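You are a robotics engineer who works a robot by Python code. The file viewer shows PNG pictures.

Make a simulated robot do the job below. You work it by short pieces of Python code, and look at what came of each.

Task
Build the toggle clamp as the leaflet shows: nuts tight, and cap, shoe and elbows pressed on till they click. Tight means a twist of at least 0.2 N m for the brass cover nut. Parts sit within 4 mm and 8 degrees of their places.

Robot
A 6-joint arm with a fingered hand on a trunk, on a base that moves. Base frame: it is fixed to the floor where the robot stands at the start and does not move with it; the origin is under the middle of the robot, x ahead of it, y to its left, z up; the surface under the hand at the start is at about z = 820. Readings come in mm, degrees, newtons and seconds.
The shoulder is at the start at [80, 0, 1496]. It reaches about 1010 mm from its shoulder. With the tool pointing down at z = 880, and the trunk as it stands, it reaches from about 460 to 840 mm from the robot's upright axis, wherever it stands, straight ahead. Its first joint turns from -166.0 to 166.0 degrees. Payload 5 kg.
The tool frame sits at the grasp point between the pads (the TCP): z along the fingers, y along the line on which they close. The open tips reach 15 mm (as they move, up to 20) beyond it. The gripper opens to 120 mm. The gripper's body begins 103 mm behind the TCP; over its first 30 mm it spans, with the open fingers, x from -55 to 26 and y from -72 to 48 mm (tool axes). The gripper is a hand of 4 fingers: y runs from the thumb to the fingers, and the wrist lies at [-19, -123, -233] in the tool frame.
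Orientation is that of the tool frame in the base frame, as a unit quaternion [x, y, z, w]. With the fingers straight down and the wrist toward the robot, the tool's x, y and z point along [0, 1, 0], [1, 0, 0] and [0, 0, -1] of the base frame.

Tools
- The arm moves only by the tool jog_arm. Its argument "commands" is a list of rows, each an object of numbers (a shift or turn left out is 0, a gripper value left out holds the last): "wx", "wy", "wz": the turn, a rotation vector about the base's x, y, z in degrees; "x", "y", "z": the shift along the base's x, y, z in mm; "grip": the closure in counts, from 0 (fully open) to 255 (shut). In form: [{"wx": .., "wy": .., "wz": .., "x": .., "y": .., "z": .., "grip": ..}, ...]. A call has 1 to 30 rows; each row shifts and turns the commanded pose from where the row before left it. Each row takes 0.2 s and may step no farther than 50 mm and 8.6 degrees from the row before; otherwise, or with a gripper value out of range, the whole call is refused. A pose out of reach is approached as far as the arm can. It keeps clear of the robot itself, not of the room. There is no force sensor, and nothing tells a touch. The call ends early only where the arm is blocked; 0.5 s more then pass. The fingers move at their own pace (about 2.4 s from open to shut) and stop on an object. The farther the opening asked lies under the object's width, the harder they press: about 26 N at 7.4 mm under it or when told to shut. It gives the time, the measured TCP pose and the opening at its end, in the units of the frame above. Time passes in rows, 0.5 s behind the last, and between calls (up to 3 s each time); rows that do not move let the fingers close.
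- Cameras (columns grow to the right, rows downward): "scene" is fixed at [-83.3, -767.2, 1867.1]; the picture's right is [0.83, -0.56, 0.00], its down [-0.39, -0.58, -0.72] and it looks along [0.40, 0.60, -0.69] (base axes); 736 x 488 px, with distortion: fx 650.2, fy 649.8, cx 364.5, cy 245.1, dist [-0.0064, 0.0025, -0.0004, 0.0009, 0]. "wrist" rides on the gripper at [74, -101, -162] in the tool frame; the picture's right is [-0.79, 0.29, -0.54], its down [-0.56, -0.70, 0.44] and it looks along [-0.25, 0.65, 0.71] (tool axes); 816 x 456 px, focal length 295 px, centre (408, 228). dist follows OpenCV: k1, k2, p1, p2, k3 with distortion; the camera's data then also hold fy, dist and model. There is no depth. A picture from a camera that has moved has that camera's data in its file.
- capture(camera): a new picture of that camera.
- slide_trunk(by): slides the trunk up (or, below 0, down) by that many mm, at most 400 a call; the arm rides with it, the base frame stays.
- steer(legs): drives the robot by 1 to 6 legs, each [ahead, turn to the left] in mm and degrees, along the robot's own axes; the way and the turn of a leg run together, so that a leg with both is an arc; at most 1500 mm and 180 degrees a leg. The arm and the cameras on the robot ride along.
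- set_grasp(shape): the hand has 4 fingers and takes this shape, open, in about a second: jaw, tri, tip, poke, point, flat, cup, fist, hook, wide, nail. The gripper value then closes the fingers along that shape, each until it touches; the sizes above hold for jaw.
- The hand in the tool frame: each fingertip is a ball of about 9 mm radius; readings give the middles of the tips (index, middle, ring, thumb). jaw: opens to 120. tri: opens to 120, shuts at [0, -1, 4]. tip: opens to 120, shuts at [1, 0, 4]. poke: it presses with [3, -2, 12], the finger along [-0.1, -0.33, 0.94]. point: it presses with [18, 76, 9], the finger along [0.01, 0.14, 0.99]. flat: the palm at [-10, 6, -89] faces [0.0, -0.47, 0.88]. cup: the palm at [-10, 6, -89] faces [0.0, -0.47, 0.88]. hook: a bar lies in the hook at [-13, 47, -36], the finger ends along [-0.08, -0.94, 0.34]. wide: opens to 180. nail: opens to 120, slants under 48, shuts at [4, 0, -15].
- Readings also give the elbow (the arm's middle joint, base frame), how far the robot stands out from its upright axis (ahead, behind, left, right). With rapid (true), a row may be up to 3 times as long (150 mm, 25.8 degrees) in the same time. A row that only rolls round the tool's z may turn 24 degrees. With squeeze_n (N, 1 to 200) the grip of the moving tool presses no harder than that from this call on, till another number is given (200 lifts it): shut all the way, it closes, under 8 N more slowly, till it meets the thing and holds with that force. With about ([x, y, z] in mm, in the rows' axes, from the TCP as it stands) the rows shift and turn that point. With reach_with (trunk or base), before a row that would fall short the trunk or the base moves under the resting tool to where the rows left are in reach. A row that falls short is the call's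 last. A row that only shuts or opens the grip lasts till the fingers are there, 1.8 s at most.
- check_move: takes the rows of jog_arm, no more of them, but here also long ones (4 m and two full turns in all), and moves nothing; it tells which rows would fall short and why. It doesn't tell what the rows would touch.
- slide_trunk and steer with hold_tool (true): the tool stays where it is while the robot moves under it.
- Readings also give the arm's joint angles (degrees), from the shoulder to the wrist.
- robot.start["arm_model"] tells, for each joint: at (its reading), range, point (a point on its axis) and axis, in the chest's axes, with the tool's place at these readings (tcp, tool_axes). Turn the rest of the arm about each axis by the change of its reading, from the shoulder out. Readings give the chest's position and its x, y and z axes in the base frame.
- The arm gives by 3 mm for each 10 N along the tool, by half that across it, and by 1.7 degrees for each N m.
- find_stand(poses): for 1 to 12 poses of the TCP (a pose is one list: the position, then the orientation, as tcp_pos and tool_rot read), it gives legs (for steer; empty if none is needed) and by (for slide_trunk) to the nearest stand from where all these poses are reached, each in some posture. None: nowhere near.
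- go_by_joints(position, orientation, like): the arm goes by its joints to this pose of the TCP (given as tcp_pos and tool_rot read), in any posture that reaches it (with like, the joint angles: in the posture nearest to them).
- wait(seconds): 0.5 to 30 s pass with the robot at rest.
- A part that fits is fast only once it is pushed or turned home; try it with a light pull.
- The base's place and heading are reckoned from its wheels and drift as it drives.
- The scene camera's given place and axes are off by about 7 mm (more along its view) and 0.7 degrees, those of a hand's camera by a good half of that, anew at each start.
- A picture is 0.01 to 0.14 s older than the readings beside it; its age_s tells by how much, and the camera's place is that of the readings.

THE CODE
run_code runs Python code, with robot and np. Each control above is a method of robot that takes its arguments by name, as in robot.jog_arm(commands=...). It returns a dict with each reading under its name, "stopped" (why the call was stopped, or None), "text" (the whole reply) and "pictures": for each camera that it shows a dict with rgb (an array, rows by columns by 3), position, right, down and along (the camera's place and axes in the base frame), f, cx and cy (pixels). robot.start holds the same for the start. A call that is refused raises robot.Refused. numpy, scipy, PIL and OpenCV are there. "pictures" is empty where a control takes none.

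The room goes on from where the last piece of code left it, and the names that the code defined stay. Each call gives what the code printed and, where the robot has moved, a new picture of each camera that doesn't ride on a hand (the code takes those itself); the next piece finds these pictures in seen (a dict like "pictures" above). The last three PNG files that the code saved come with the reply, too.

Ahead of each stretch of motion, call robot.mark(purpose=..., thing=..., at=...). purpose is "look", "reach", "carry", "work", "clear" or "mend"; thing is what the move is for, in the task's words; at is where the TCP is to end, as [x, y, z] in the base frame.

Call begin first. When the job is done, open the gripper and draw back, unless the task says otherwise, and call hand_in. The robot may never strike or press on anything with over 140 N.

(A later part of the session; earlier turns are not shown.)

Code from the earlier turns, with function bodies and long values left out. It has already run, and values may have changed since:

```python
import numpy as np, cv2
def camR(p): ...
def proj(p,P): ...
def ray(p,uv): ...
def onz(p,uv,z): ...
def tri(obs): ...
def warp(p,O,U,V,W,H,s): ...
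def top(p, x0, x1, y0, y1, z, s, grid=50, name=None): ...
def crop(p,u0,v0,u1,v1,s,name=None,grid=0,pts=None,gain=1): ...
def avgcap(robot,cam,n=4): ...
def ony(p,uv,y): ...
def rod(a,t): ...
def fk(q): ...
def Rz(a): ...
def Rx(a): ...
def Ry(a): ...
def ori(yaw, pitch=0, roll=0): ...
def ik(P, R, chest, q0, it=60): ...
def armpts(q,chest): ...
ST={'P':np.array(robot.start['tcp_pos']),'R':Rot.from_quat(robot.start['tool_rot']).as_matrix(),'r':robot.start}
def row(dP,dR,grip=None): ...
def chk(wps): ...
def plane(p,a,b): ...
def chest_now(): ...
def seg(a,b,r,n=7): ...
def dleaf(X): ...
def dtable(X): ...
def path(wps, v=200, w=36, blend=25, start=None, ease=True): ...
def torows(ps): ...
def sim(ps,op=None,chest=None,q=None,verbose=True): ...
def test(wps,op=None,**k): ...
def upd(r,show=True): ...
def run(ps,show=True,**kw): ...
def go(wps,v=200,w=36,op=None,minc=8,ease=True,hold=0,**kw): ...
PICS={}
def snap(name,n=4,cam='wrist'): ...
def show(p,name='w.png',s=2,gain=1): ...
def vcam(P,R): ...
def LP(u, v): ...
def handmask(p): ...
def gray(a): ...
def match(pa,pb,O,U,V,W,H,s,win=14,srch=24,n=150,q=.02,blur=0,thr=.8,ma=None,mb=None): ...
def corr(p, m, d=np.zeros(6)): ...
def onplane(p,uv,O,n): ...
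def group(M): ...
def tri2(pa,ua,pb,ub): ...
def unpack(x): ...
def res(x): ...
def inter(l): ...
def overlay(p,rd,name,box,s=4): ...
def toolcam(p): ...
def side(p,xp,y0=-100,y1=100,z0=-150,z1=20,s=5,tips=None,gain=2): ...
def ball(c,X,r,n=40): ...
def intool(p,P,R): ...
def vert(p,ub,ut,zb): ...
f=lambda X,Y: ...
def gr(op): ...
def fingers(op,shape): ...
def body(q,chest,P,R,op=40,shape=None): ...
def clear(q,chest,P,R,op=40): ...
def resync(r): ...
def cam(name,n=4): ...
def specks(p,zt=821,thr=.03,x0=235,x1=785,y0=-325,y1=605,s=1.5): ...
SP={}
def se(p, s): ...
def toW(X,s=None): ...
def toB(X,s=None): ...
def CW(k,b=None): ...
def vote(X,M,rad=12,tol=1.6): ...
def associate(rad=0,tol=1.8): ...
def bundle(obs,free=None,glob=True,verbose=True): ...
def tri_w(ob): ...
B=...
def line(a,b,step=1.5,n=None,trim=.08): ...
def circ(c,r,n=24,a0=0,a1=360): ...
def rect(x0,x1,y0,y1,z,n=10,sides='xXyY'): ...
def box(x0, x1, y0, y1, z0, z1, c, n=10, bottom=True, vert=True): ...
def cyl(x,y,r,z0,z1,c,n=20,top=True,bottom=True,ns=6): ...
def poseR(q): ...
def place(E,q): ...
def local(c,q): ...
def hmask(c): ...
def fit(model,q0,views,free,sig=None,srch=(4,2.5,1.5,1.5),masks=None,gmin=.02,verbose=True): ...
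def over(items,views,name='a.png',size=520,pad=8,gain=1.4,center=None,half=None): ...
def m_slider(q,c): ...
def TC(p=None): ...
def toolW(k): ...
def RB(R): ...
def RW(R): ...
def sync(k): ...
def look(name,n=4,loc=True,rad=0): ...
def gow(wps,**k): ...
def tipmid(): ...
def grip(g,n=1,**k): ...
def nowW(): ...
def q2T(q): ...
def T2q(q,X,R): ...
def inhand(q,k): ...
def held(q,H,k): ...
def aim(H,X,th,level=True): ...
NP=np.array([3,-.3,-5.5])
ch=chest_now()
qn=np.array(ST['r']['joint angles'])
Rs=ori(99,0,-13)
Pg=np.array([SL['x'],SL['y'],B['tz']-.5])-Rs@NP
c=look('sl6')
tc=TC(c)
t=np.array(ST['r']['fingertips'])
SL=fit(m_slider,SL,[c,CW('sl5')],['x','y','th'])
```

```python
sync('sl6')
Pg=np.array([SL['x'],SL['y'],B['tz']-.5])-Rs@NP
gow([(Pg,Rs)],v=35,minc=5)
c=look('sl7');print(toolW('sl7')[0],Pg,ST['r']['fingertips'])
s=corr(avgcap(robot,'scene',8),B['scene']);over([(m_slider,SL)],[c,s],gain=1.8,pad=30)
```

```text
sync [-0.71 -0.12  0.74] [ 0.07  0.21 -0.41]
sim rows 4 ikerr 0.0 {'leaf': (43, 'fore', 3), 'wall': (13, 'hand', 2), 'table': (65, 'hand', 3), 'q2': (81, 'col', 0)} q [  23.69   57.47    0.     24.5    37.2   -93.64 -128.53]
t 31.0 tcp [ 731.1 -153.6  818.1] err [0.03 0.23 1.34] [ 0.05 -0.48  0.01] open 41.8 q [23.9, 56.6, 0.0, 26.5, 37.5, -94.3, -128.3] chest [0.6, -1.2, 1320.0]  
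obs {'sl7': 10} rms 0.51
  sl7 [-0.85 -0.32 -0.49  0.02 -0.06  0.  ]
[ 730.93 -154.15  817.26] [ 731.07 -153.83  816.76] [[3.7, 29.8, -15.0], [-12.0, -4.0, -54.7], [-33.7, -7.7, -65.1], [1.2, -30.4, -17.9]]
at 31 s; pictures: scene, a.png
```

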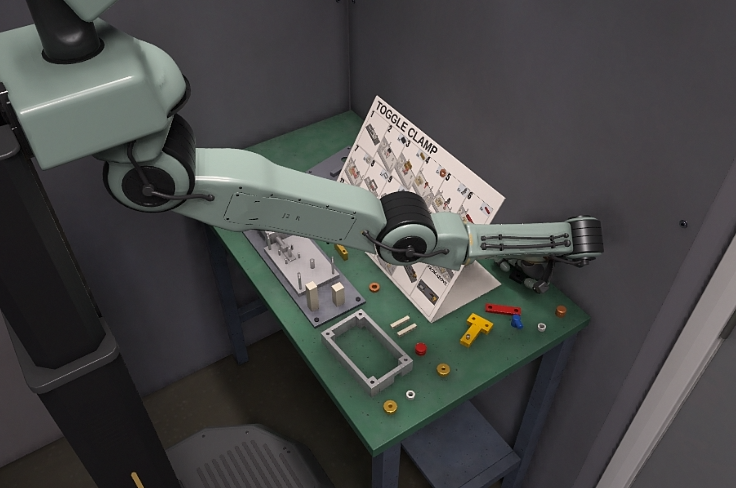

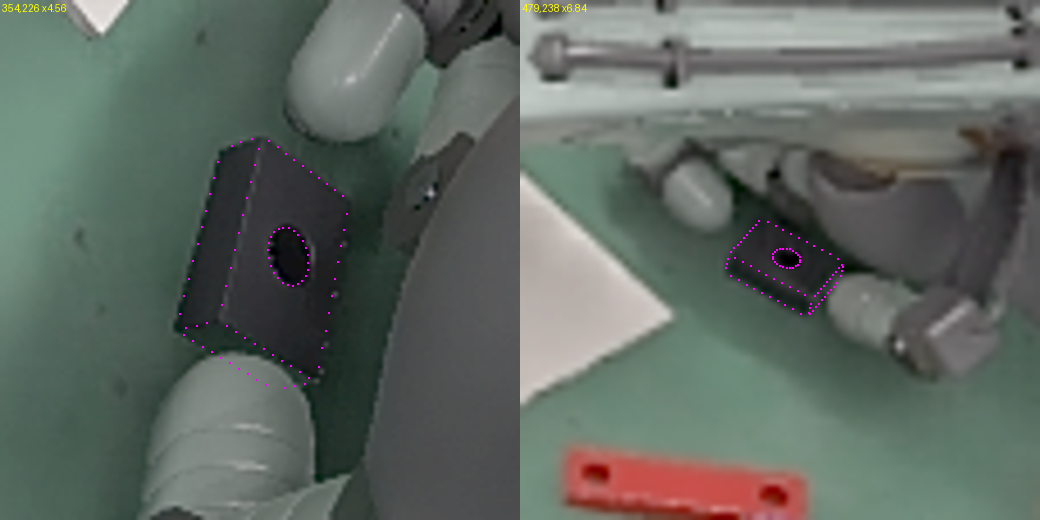

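```python
P,R=ST['P'],ST['R']
run([(P+[0,0,-1.5],R,None)]+[(P+[0,0,-1.5],R,255)]*2,squeeze_n=7);print(ST['r']['fingertips'])
c=look('sl8');print(toolW('sl8')[0]);SL2=fit(m_slider,dict(SL,th=13),[c],['x','y','th'])
over([(m_slider,SL2)],[c,corr(avgcap(robot,'scene',8),B['scene'])],gain=1.8,pad=30)
```

```text
t 32.7 tcp [ 731.  -152.8  816.1] err [-0.07  1.03  0.84] [ 0.15 -0.35  0.02] open 26.3 q [23.9, 56.8, 0.0, 25.8, 37.5, -94.0, -128.5] chest [0.1, -0.9, 1320.0]  
[[3.4, 20.9, -14.9], [-11.3, -4.1, -60.2], [-33.3, -8.7, -71.3], [2.9, -24.0, -17.9]]
obs {'sl8': 4} rms 0.51
  sl8 [-0.79  0.2  -0.58 -0.04 -0.07 -0.08]
[ 730.91 -153.12  817.04]
x=726.58(0.06) y=-152.62(0.08) th=14.68(0.38) n [58] rms 0.93
at 33 s; pictures: scene, a.png
```

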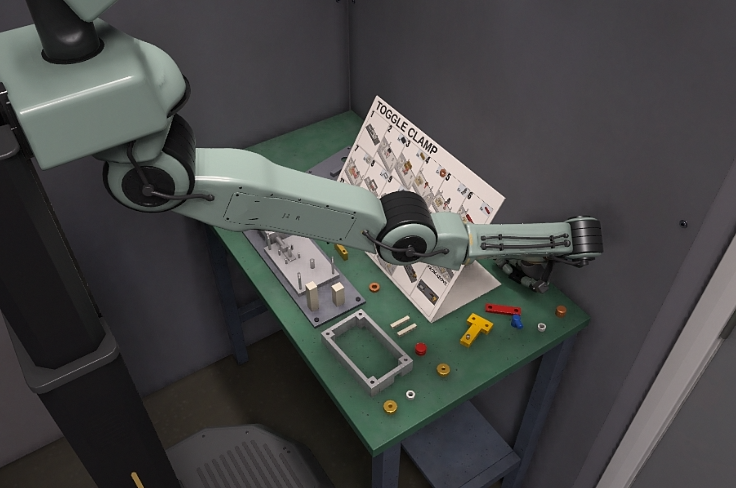

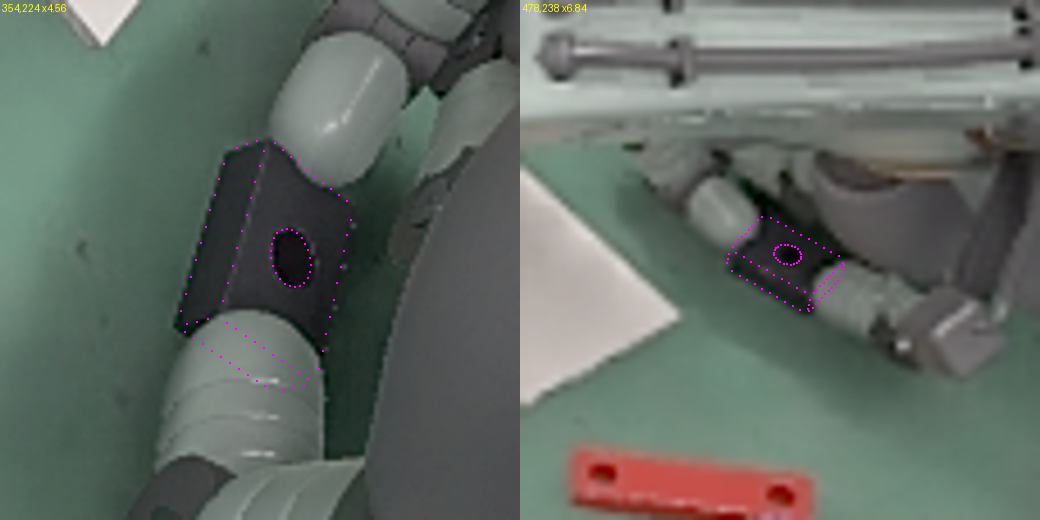

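```python
H=inhand(SL2,'sl8');print(H[0])
P,R=ST['P'],ST['R']
run([(P+[0,0,5],R,None),(P+[0,0,13],R,None)]);print(ST['r']['fingertips'])
c=look('sl9');q=held(SL2,H,'sl9');print(q);q2=fit(m_slider,q,[c],['x','y','z','th','rx','ry'],srch=(3,2,1.5),sig=dict(x=2,y=1,z=2))
over([(m_slider,q2)],[c,corr(avgcap(robot,'scene',8),B['scene'])],gain=1.8,pad=30)
```

```text
[ 2.93  1.18 -5.75]
t 33.6 tcp [ 729.9 -153.1  828. ] err [-1.17  0.73 -0.26] [ 0.01 -0.48  0.35] open 24.6 q [23.8, 55.6, 0.0, 30.4, 37.5, -96.9, -126.8] chest [0.5, -1.1, 1320.0]  
[[4.0, 22.3, -14.2], [-10.8, -2.4, -66.0], [-32.8, -6.0, -74.7], [3.1, -23.9, -16.1]]
obs {'sl9': 19} rms 0.61
  sl9 [ 0.49  0.02 -0.11 -0.01  0.01  0.02]
{'x': np.float64(725.9276471724214), 'y': np.float64(-153.19877044030167), 'z': np.float64(833.0994348647313), 'th': np.float64(15.00191006663379), 'W': 20.2, 'L': 29.8, 'H': 8.5, 'r': 4.223117889081344, 'rx': np.float64(0.00986804013711064), 'ry': np.float64(0.06651884159159664)}
x=725.08(0.48) y=-154.93(0.67) z=834.32(0.69) th=14.53(0.46) rx=1.06(0.69) ry=2.42(0.62) n [60] rms 0.93
at 34 s; pictures: scene, a.png
```

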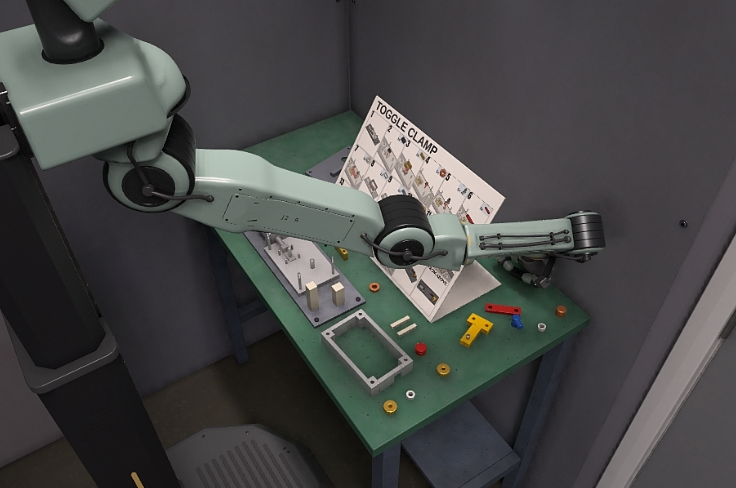

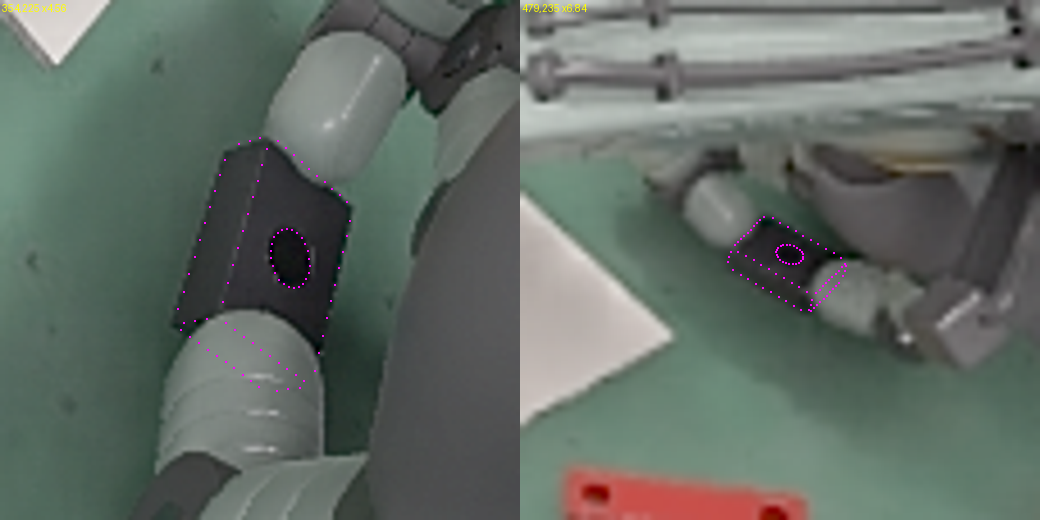

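```python
c2=look('sl10',loc=False);q3=fit(m_slider,q2,[c2],['x','y','th','ry'],srch=(2,1.5));q4=fit(m_slider,q2,[corr(PICS['sl9'],B['mount'])],['x','y','th','ry'],srch=(2,1.5))
print(c2['position'],PICS['sl9']['position'],PICS['sl10']['position'])
a=np.concatenate([PICS[k]['rgb'][225:345,360:460] for k in('sl8','sl9','sl10')],1);crop(a,0,0,300,120,5,'a.png',gain=1.8);
```

```text
x=724.46(0.10) y=-155.43(0.08) th=14.46(0.38) ry=2.57(0.54) n [60] rms 0.93
x=724.43(0.10) y=-155.39(0.08) th=14.54(0.37) ry=2.68(0.53) n [60] rms 0.90
[ 638.06 -273.66  972.43] [ 638.2 -271.4  967.4] [ 638.2 -271.4  967.4]
at 34 s; pictures: a.png
```

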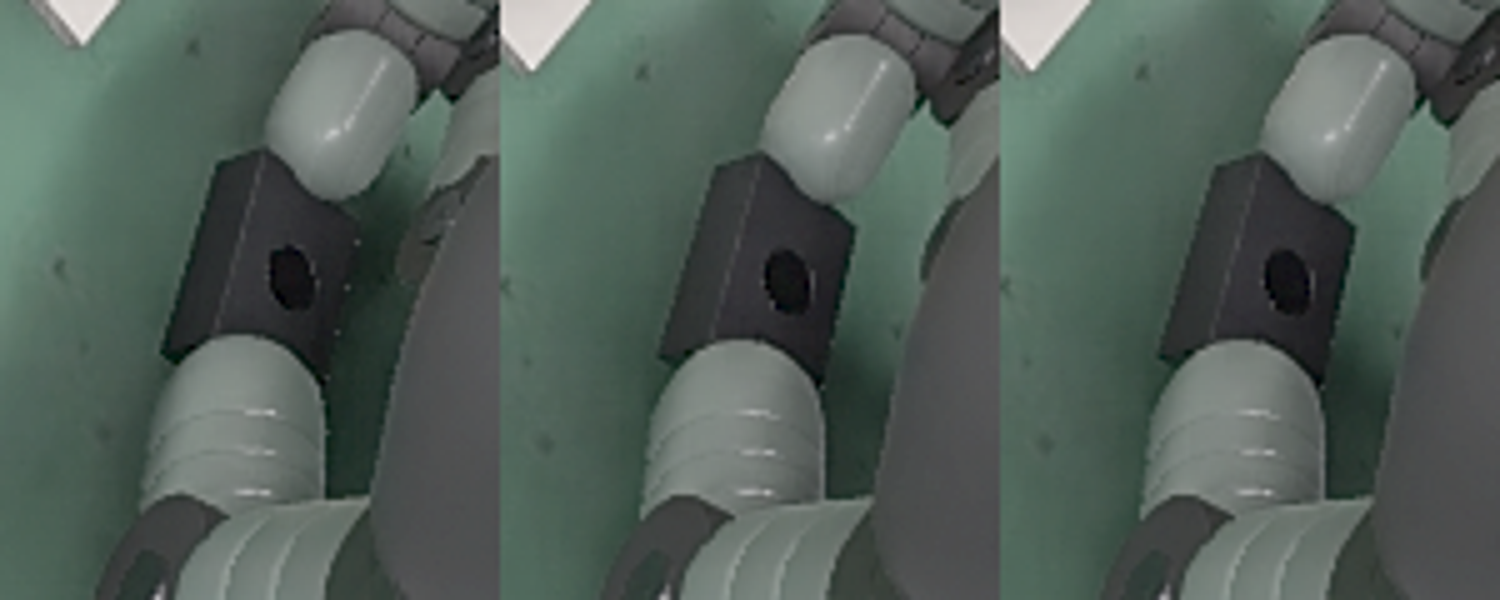

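```python
P,R=nowW()
w1=[(P+[-3,-3,22],R),((690,-235,865),ori(85,0,-13)),((590,-250,870),ori(70,0,-13))]
ps=test([(toB(a),b) for a,b in w1],op=28,v=[60,130,150])
ch=chest_now();b_,e,q=sim(ps,28,verbose=False);ch2=ch+[-130,0,100,0];st=(ps[-1][0]+[-130,0,100],ps[-1][1])
ps2=path([((370,-50,945),ori(82,0,-13)),((345,140,905),ori(84,0,-13)),((346,164,850),ori(84,0,-13))],start=st);sim(ps2,28,ch2,q)
for p_,r_,g in ps2[::2]:
    q,e=ik(p_,r_,ch2,q);print(p_,q,round(e,1))
```

```text
sim rows 11 ikerr 0.0 {'leaf': (44, 'fore', 0), 'wall': (14, 'hand', 0), 'table': (80, 'hand', 0), 'q2': (55, 'col', 10)} q [  38.98   30.2     0.     85.7    42.33 -111.3   -95.71]
every row is in reach
sim rows 14 ikerr 2.2 {'leaf': (104, 'fing', 1), 'wall': (277, 'fing', 0), 'table': (98, 'hand', 13), 'q2': (22, 'col', 12)} q [ -7.57  -2.96   0.   111.23  32.93 -86.8  -76.27]
[ 455.09 -239.08  968.64] [  38.41   28.87    0.     87.75   42.54 -111.88  -95.25] 0.0
[ 425.75 -173.89  960.49] [  34.52   21.37    0.     98.69   43.54 -114.41  -92.71] 0.0
[ 394.76 -105.03  951.88] [  29.35   14.04    0.    108.22   44.01 -115.    -90.32] 2.2
[368.52 -33.08 941.24] [  22.04    7.3     0.    115.45   43.14 -113.46  -87.3 ] 0.0
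[357.83  42.46 925.54] [  11.68    2.36    0.    118.65   39.92 -106.83  -82.14] 0.0
[348.32 115.48 909.09] [  0.3   -0.68   0.   119.12  35.96 -99.13 -76.3 ] 0.0
[345.79 159.05 861.34] [ -6.78  -2.72   0.   112.92  33.17 -88.83 -75.85] 0.0
at 34 s; pictures: scene
```

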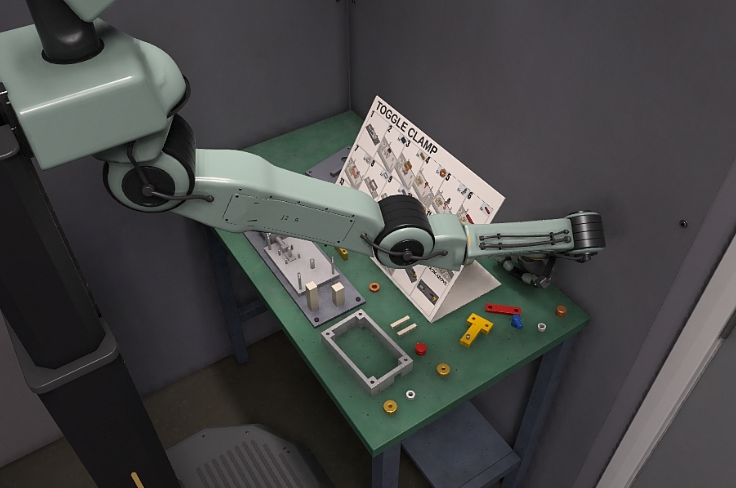

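```python
robot.mark(purpose='carry',thing='black slider',at=[345,164,855])
gow(w1,op=28,v=[60,130,150]);print(ST['r']['fingertips'])
c=look('sl11');crop(c,350,220,470,350,4,'w.png',gain=1.6)
s=CW('S0')
crop(s,150,395,450,488,5,'a.png',gain=1.8,grid=10)
print(onz(s,(374,454),822),[ (ray(s,u)[:2]/ray(s,u)[1]) for u in [(372.5,480),(384,480),(401,480)]],s['position'])
```

```text
sim rows 11 ikerr 0.0 {'leaf': (44, 'fore', 0), 'wall': (14, 'hand', 0), 'table': (80, 'hand', 0), 'q2': (55, 'col', 10)} q [  38.98   30.2     0.     85.7    42.33 -111.3   -95.71]
t 36.3 tcp [ 589.7 -249.2  869.2] err [-0.3  0.8 -0.8] [ 0.11 -0.19  0.43] open 24.3 q [39.2, 30.2, 0.0, 85.6, 42.7, -111.4, -96.2] chest [0.4, -1.2, 1320.0]  
[[3.9, 21.4, -13.6], [-11.0, -1.9, -69.1], [-33.2, -5.0, -77.2], [2.8, -22.7, -16.3]]
obs {'sl11': 29} rms 0.61
  sl11 [-0.2  -1.1  -0.12 -0.01 -0.03  0.  ]
[ 238.74 -319.49  822.  ] [array([0.7, 1. ]), array([0.76, 1.  ]), array([0.86, 1.  ])] [ -73.09 -760.5  1865.76]
at 36 s; pictures: scene, w.png, a.png
```

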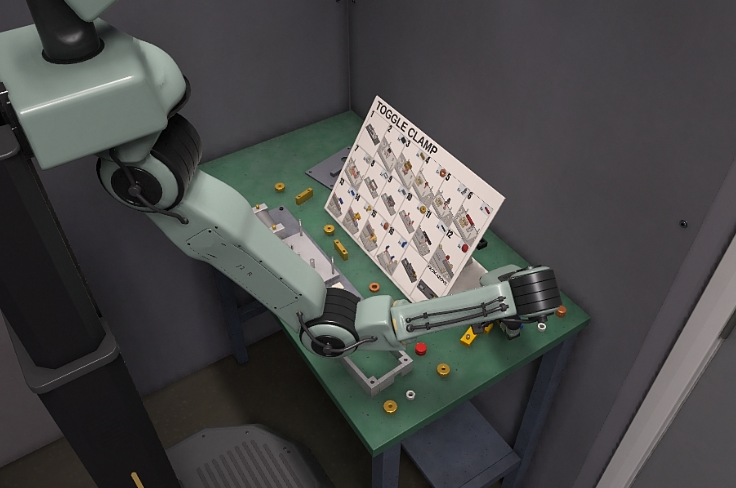

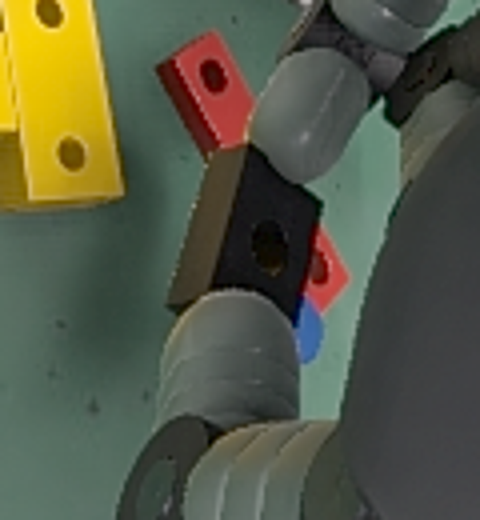

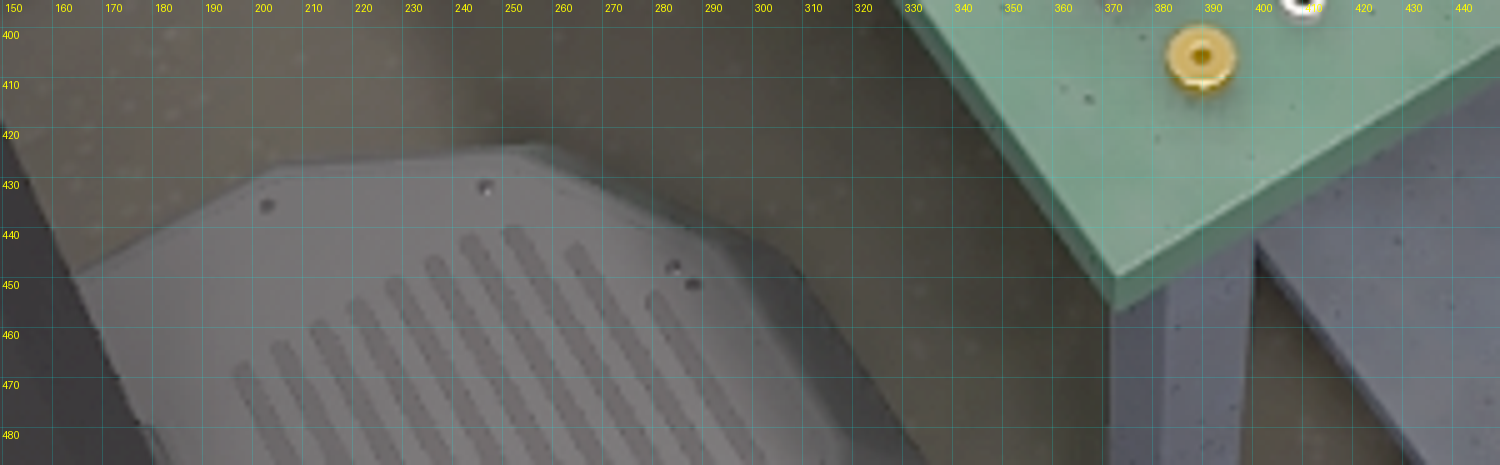

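```python
def ride(r):
    # after a base or trunk move with the arm riding along
    resync(r);print(r['robot x, y, heading'])
ride(robot.slide_trunk(by=110))
ride(robot.steer(legs=[[-130,0]]))
ST['seg']=1;B['seg'][1]=np.zeros(4)
c=look('sl12',rad=12);show(c,s=1.6)
```

```text
t 38.2 tcp [ 589.5 -250.4  978.9] err [0. 0. 0.] [0. 0. 0.] open 25.5 q [39.2, 30.2, 0.0, 85.4, 42.6, -111.3, -96.3] chest [0.6, -0.3, 1428.9]  
[1.9, -1.9, 0.1]
t 40.0 tcp [ 455.6 -251.2  979.6] err [0. 0. 0.] [0. 0. 0.] open 25.5 q [39.1, 30.2, 0.0, 85.7, 42.4, -111.3, -96.3] chest [-133.5, 0.4, 1428.6]  
[-132.0, 0.1, -0.0]
obs {'sl12': 60} rms 0.58
  sl12 [-0.08  0.03  0.07 -0.03  0.03 -0.05]
 seg 1 [ 0.5   0.97 -0.09 -0.02]
at 40 s; pictures: scene, w.png
```

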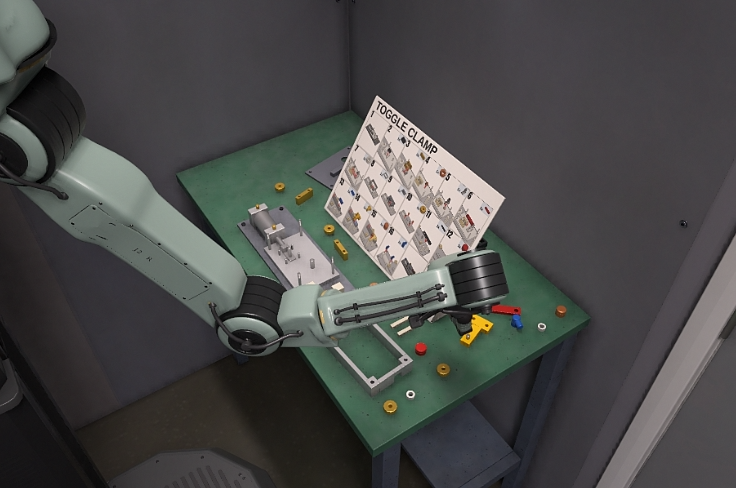

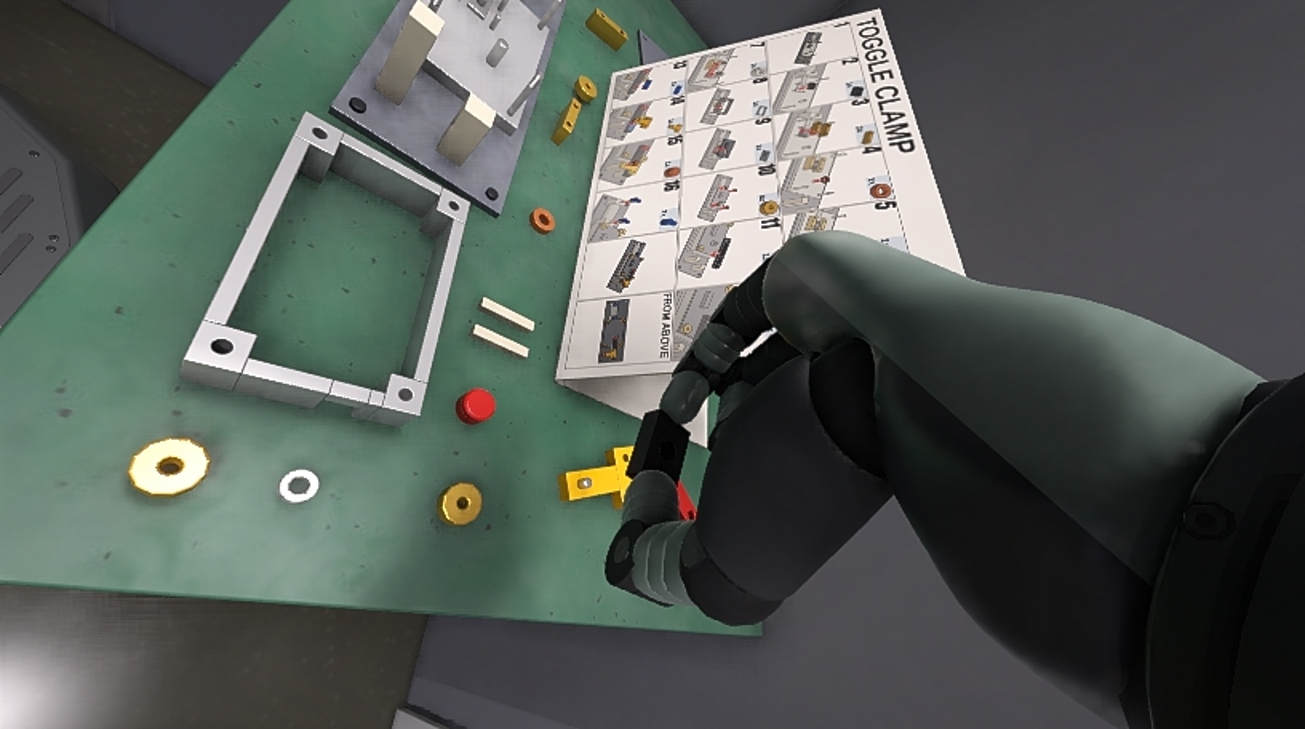

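```python
Rp=ori(84,0,-13)
gow([((385,-60,935),ori(78,0,-13)),((368,105,903),Rp)],op=26,v=[170,130],hold=1)
c=look('fx1',8);show(c,s=2,gain=1.2);crop(c,230,100,450,290,7,'a.png',gain=1.1,grid=20);
```

```text
sim rows 16 ikerr 0.0 {'leaf': (106, 'fing', 2), 'wall': (280, 'fing', 0), 'table': (151, 'hand', 15), 'q2': (27, 'col', 15)} q [  2.25   1.85   0.   113.65  36.48 -97.95 -79.71]
t 43.6 tcp [370.3 105.  903.8] err [2.8  0.99 0.71] [-0.24  0.02 -0.05] open 25.2 q [2.0, 1.8, 0.0, 113.6, 36.2, -97.8, -79.6] chest [-131.0, -0.6, 1429.0]  
obs {'fx1': 3} rms 0.58
  fx1 [-0.38  0.45 -0.34 -0.07 -0.09  0.03]
 seg 1 [ 0.48  0.95 -0.05 -0.02]
at 44 s; pictures: scene, w.png, a.png
```

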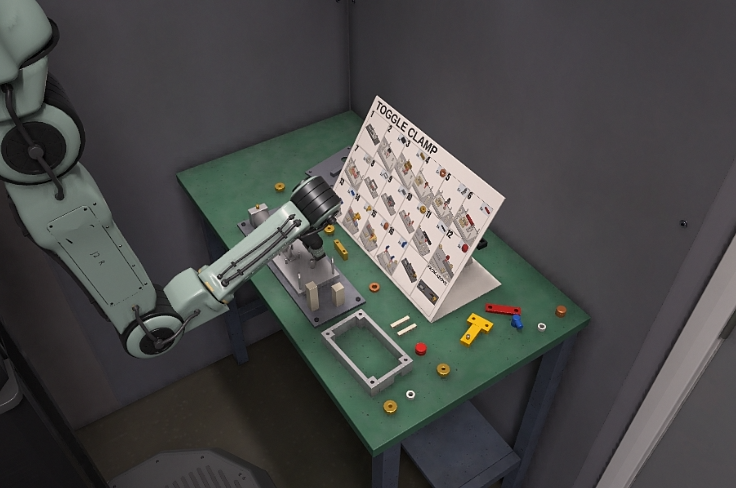

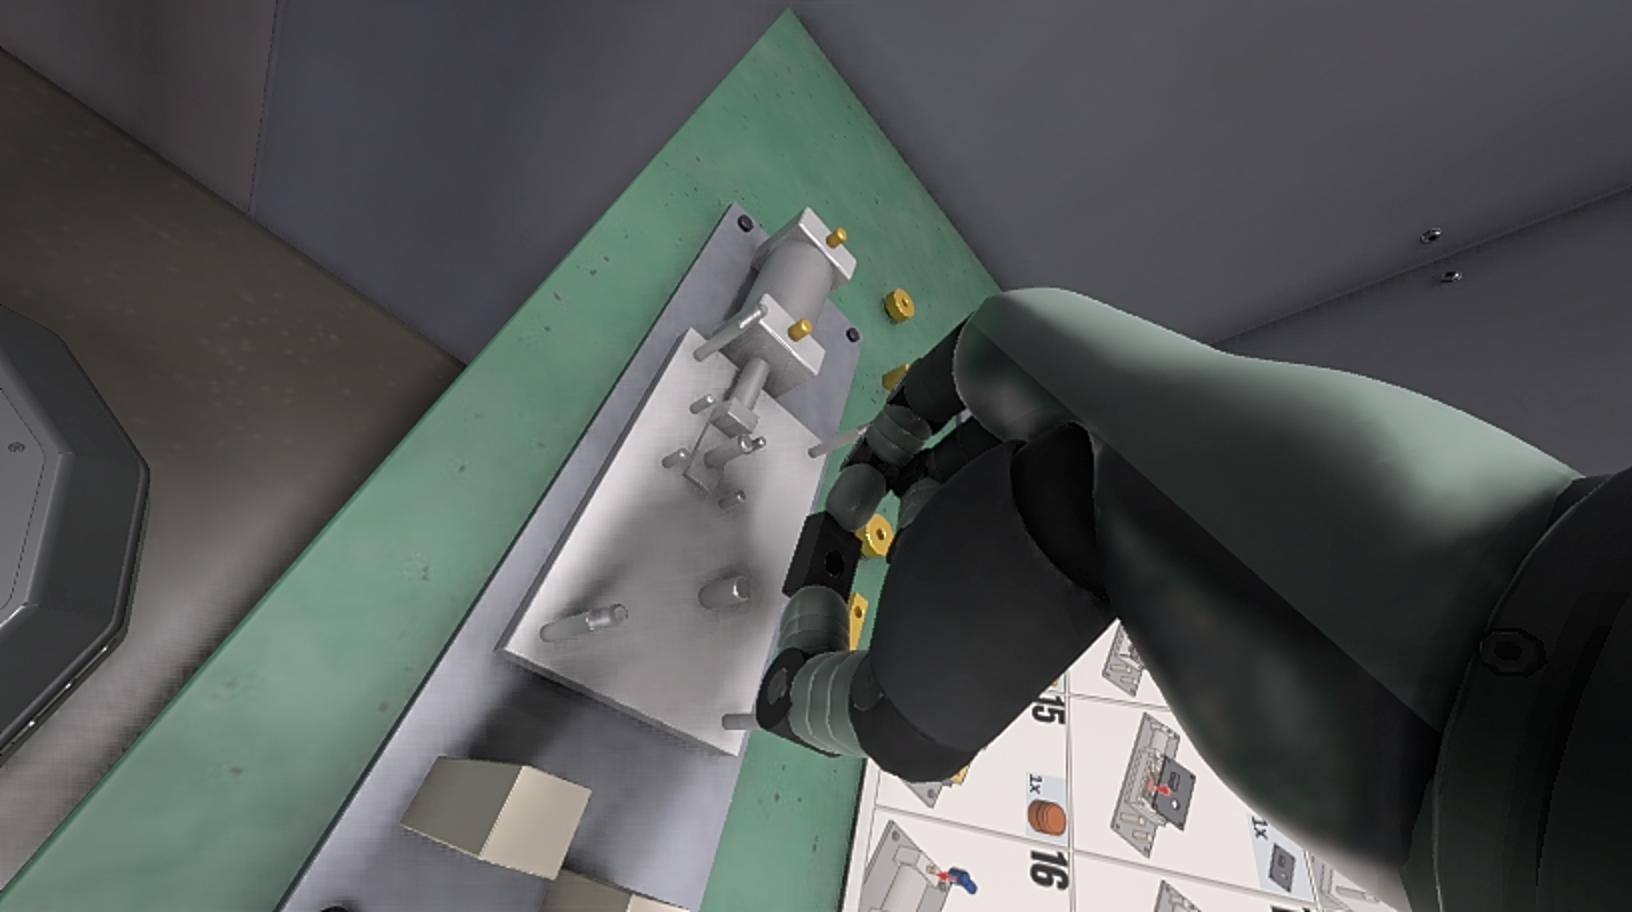

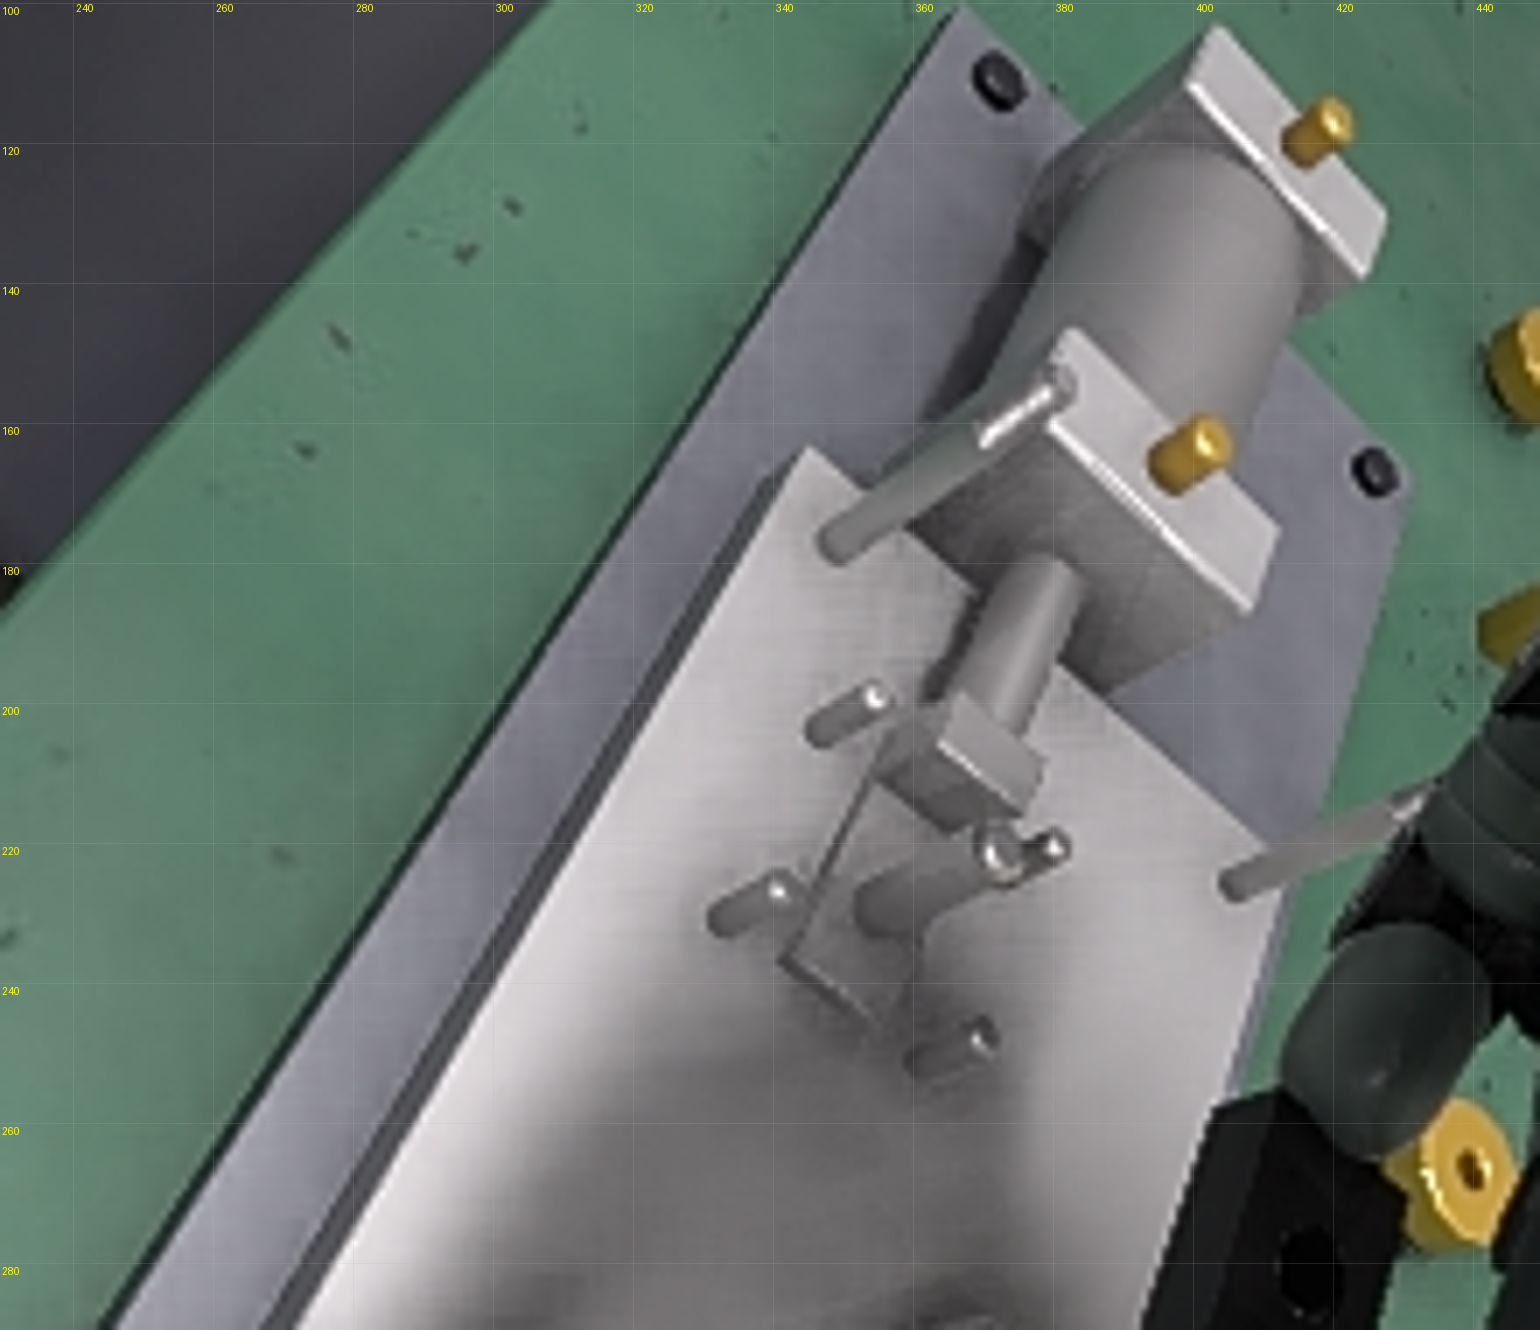

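```python
PICS['S2']=avgcap(robot,'scene',16)
print(vote(onz(CW('fx1'),SP['fx1'][:,:2],B['tz'])[:,:2],B['map'][B['cnt']>0][:len(SP['S0'])],8,2),len(SP['fx1']))
bundle(associate(6,2.0));bundle(associate(0,1.8))
c=CW('fx1');s=CW('S0');g=lambda X,Y:np.array([230+X/7-.5,100+Y/7-.5]);f=lambda X,Y:np.array([240+X/13-.5,195+Y/13-.5])
for n_,a,b in [('sub nl',g(808,446),f(313,695)),('sub nr',(251,324.5),f(764,1280)),('sub fr',(368.5,377.5),f(1292,1032)),('blk1 a',g(1050,425),f(375,520)),('blk1 b',g(1250,612),f(585,432)),('blk1 c',g(1075,328),f(312,462)),('blk2 a',g(1188,88),f(148,252)),('blk2 b',g(1365,278),f(362,160)),('port1',g(1208,440),f(440,400)),('port2',g(1332,118),f(226,132)),('postT a',(241,429.5),f(908,1240)),('postT b',(262.5,383),f(848,1172)),('postT c',(295,395),f(942,1120)),('spin',g(1003,853),f(643,700)),('piv',(370,294.5),f(939,840))]:
    print(n_,*tri([(c,a),(s,b)]))
```

```text
(array([-0.23, -1.22]), np.int64(35)) 40
obs {'S0': 117, 'W0': 23, 'behind': 29, 'read1': 28, 'read2': 13, 'read3': 19, 'sl1': 28, 'sl2': 20, 'sl3': 16, 'sl4': 53, 'sl5': 54, 'sl6': 21, 'sl7': 16, 'sl8': 17, 'sl9': 21, 'sl11': 29, 'sl12': 60, 'fx1': 36} rms 0.52
mount [ 2.34 -0.71 -4.81 -0.18 -0.36 -0.02] [0.37 0.39 0.54 0.04 0.04 0.04] tz 822.05 +-0.56 
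scene [ 6.27 -7.74  9.18 -0.8  -0.26  0.07] [ 7.24 -0.48 -0.13]
  sl7 [-0.47 -0.18 -0.26  0.01 -0.04 -0.02]
  sl8 [-0.94  0.54 -0.19 -0.1  -0.05  0.06]
  sl9 [ 0.77  0.15  0.05 -0.03  0.05  0.02]
  sl11 [ 0.08 -0.8   0.08  0.01  0.01  0.02]
  sl12 [ 0.12 -0.36  0.3   0.01  0.04  0.01]
  fx1 [-0.42  0.37 -0.14 -0.06 -0.06  0.04]
 seg 1 [ 0.87  0.11 -0.25  0.01]
obs {'S0': 116, 'W0': 22, 'behind': 28, 'read1': 28, 'read2': 13, 'read3': 19, 'sl1': 28, 'sl2': 19, 'sl3': 15, 'sl4': 53, 'sl5': 54, 'sl6': 21, 'sl7': 15, 'sl8': 17, 'sl9': 20, 'sl11': 29, 'sl12': 60, 'fx1': 35} rms 0.50
mount [ 2.34 -0.7  -4.81 -0.18 -0.36 -0.02] [0.37 0.39 0.54 0.04 0.04 0.04] tz 822.05 +-0.56 
scene [ 6.3  -7.7   9.12 -0.8  -0.26  0.07] [ 7.25 -0.48 -0.13]
  sl7 [-0.46 -0.2  -0.27  0.01 -0.04 -0.03]
  sl8 [-0.95  0.54 -0.19 -0.1  -0.05  0.06]
  sl9 [ 0.76  0.16  0.05 -0.03  0.05  0.02]
  sl11 [ 0.09 -0.79  0.08  0.01  0.01  0.02]
  sl12 [ 0.13 -0.36  0.3   0.01  0.05  0.01]
  fx1 [-0.44  0.38 -0.13 -0.06 -0.06  0.03]
 seg 1 [ 0.83  0.11 -0.26  0.01]
sub nl [306.09 211.37 847.48] [array([-0.5,  0.4]), array([-0.1, -0.3])]
sub nr [305.45  55.97 843.38] [array([0.2, 0.1]), array([-0.,  0.])]
sub fr [405.34  55.8  841.65] [array([-0.2,  0. ]), array([ 0. , -0.1])]
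blk1 a [322.15 210.51 880.39] [array([-0.4, -0.3]), array([ 0.2, -0.1])]
blk1 b [363.21 215.08 875.68] [array([-0. ,  0.8]), array([-0.3, -0.2])]
blk1 c [321.56 233.44 876.15] [array([-0.4, -0.2]), array([ 0.1, -0.1])]
blk2 a [324.04 301.76 871.77] [array([-0.1, -0. ]), array([ 0., -0.])]
blk2 b [366.59 302.63 871.5 ] [array([0.1, 0.1]), array([-0.,  0.])]
port1 [344.35 229.86 881.12] [array([0.1, 0.1]), array([-0.1,  0. ])]
port2 [345.57 312.84 880.74] [array([0.4, 0.4]), array([-0.2,  0.1])]
postT a [308.28   7.71 897.35] [array([-1. , -0.3]), array([ 0.2, -0.1])]
postT b [308.    25.27 896.84] [array([-1.1, -0.4]), array([ 0.2, -0.2])]
postT c [324.38  24.89 898.75] [array([-0.6, -0.1]), array([ 0.1, -0.1])]
spin [344.22 160.29 867.87] [array([-1.2,  0.4]), array([ 0.1, -0.5])]
piv [368.31 105.15 865.13] [array([ 0.9, -0.1]), array([-0.1,  0.3])]
at 44 s; pictures: none, as the robot has not moved
```

```python
lib11=r'''
def ncl(c,dz): return c
def m_fix(q,c):
    # origin: middle of the sub-plate, at table height
    g=q;zb=g['tb'];zs=zb+g['ts'];o=[]
    o.append(box(-g['bx0'],g['bx1'],-g['by0'],g['by1'],0,zb,c,n=24,vert=False))
    o.append(box(-g['sx'],g['sx'],-g['sy'],g['sy'],zb,zs,c,n=20))
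    o.append(box(g['tx']-g['tw'],g['tx']+g['tw'],g['ty']-g['tw'],g['ty']+g['tw'],zb,g['thh'],c,n=12))
    o.append(box(g['ux']-g['uw'],g['ux']+g['uw'],g['uy']-g['uw'],g['uy']+g['uw'],zb,g['uh'],c,n=12))
    for yy in (g['c1'],g['c2']):o.append(rect(g['ax']-g['cw'],g['ax']+g['cw'],yy-g['ct'],yy+g['ct'],g['ch'],8))
    for a in(-1,1):
        for b in(-1,1):o.append(cyl(a*g['stx'],b*g['sty'],g['str'],zs,zs+30,c,n=8,top=False,ns=10))
    return np.concatenate(o)
'''
open('lib11.py','w').write(lib11);exec(lib11)
c=CW('fx1')
for u in [g(808,446),(251,324.5),(368.5,377.5),g(1272,850)]:print(onz(c,u,836))
print([onz(c,u,826) for u in [g(960,3),g(1415,490)]],[onz(CW('sl12'),u,826) for u in [(330/1.6,108/1.6),(500/1.6,214/1.6)]])
FX=dict(x=356.3,y=137.6,z=B['tz'],th=-.5,tb=4,ts=10,bx0=61,bx1=61,by0=169,by1=195,sx=50,sy=80,tx=-40,ty=-120,tw=9,thh=74,ux=11,uy=-138,uw=9,uh=52,ax=-12,c1=90,c2=173,cw=21,ct=9,ch=50,stx=41,sty=71,str=3)
over([(m_fix,FX)],[CW('fx1'),CW('sl12'),CW('S0')],size=560,gain=1.1,pad=0,center=[356,130,840],half=None)
im=crop(c,130,80,470,456,3,'b.png',pts=proj(c,place(m_fix(FX,local(c,FX)),FX)[:,:3]))
```

```text
[309.47 223.54 836.  ]
[307.27  57.49 836.  ]
[409.75  57.02 836.  ]
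[406.93 222.68 836.  ]
[array([297.69, 340.44, 826.  ]), array([423.41, 336.51, 826.  ])] [array([293.46, -26.81, 826.  ]), array([417.66, -26.12, 826.  ])]
at 44 s; pictures: a.png, b.png
```

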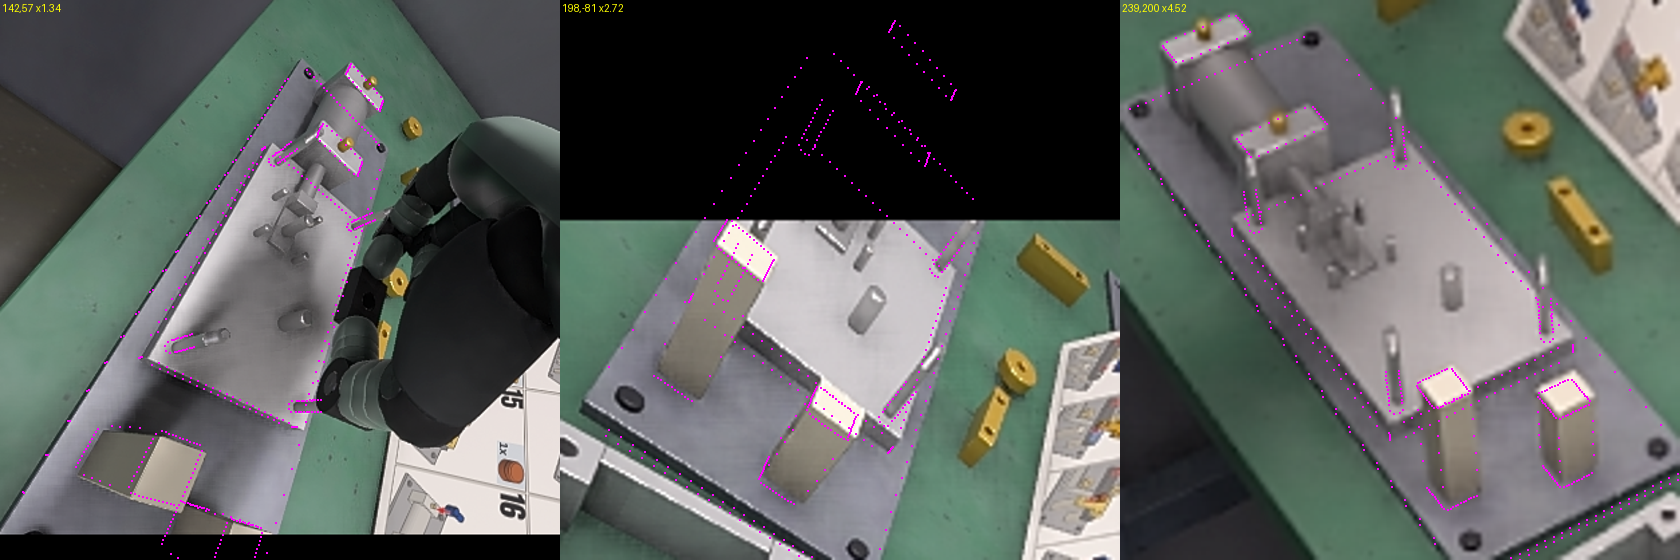

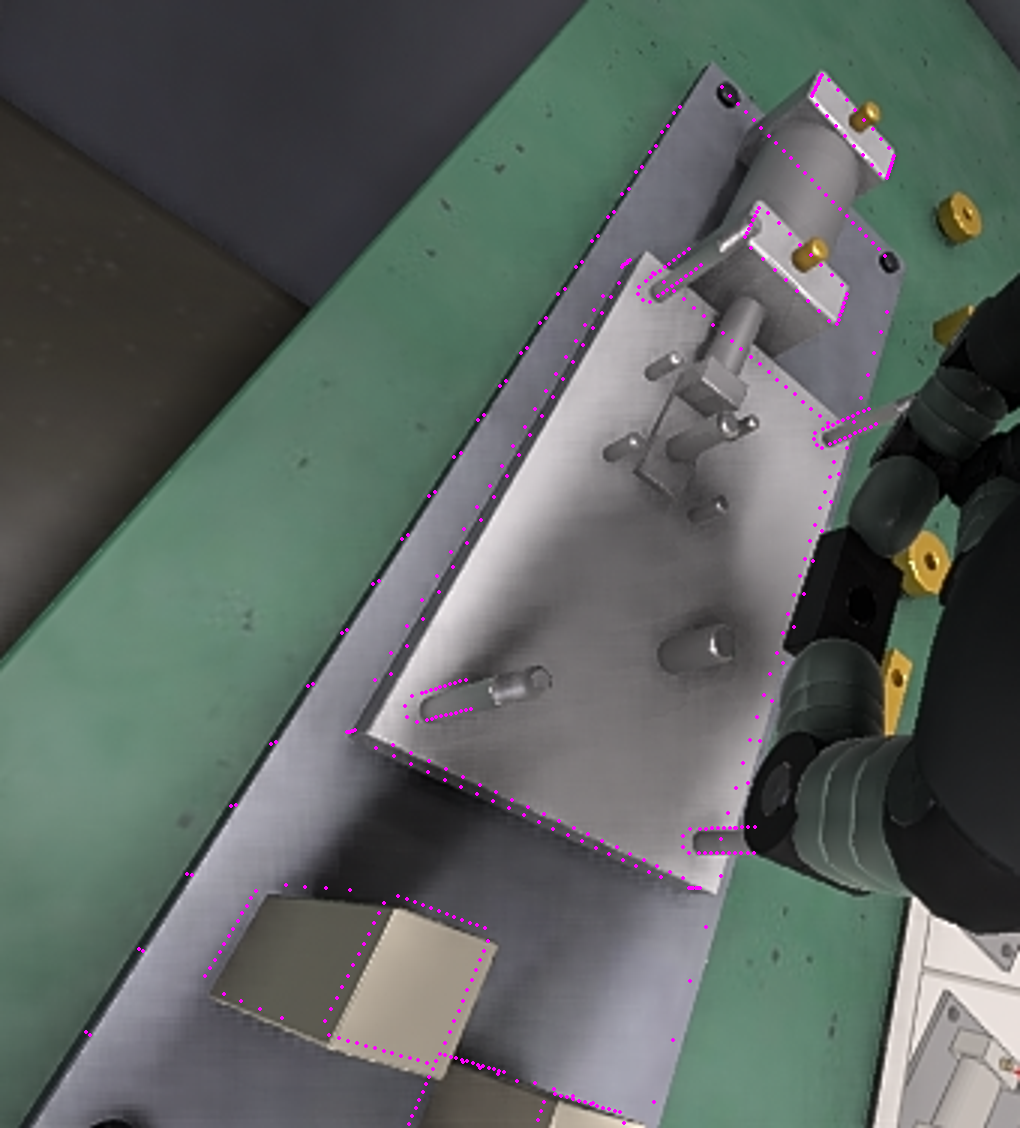

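```python
V3=[CW('fx1'),CW('sl12'),CW('S0')]
FX.update(tb=6,ts=12,x=356.5,y=137.5,by1=198,by0=167,thh=77,uh=55,ch=52,c1=88.5,c2=171,ax=-13)
fr=[k for k in FX if k not in('z',)]
FX=fit(m_fix,FX,V3,fr,srch=(5,4,3,2,1.5,1.2),sig={k:4 for k in fr})
over([(m_fix,FX)],V3[1:],size=760,gain=1.1,center=[356,60,840],half=80)
c=V3[0];im=crop(c,130,80,470,456,3,'b.png',pts=proj(c,place(m_fix(FX,local(c,FX)),FX)[:,:3]))
```

```text
x=356.77(0.04) y=136.48(0.08) th=-0.67(0.02) tb=7.81(0.08) ts=11.85(0.12) bx0=61.89(0.06) bx1=61.40(0.10) by0=165.41(0.12) by1=198.67(0.24) sx=49.90(0.04) sy=80.44(0.07) tx=-39.05(0.06) ty=-120.50(0.09) tw=8.90(0.02) thh=75.94(0.08) ux=11.60(0.08) uy=-138.38(0.10) uw=9.71(0.05) uh=57.82(0.10) ax=-14.53(0.26) c1=90.76(0.60) c2=172.43(0.77) cw=21.55(0.09) ct=10.00(0.11) ch=51.22(0.49) stx=39.98(0.04) sty=70.24(0.07) str=2.92(0.03) n [461, 339, 588] rms 0.61
at 44 s; pictures: a.png, b.png
```

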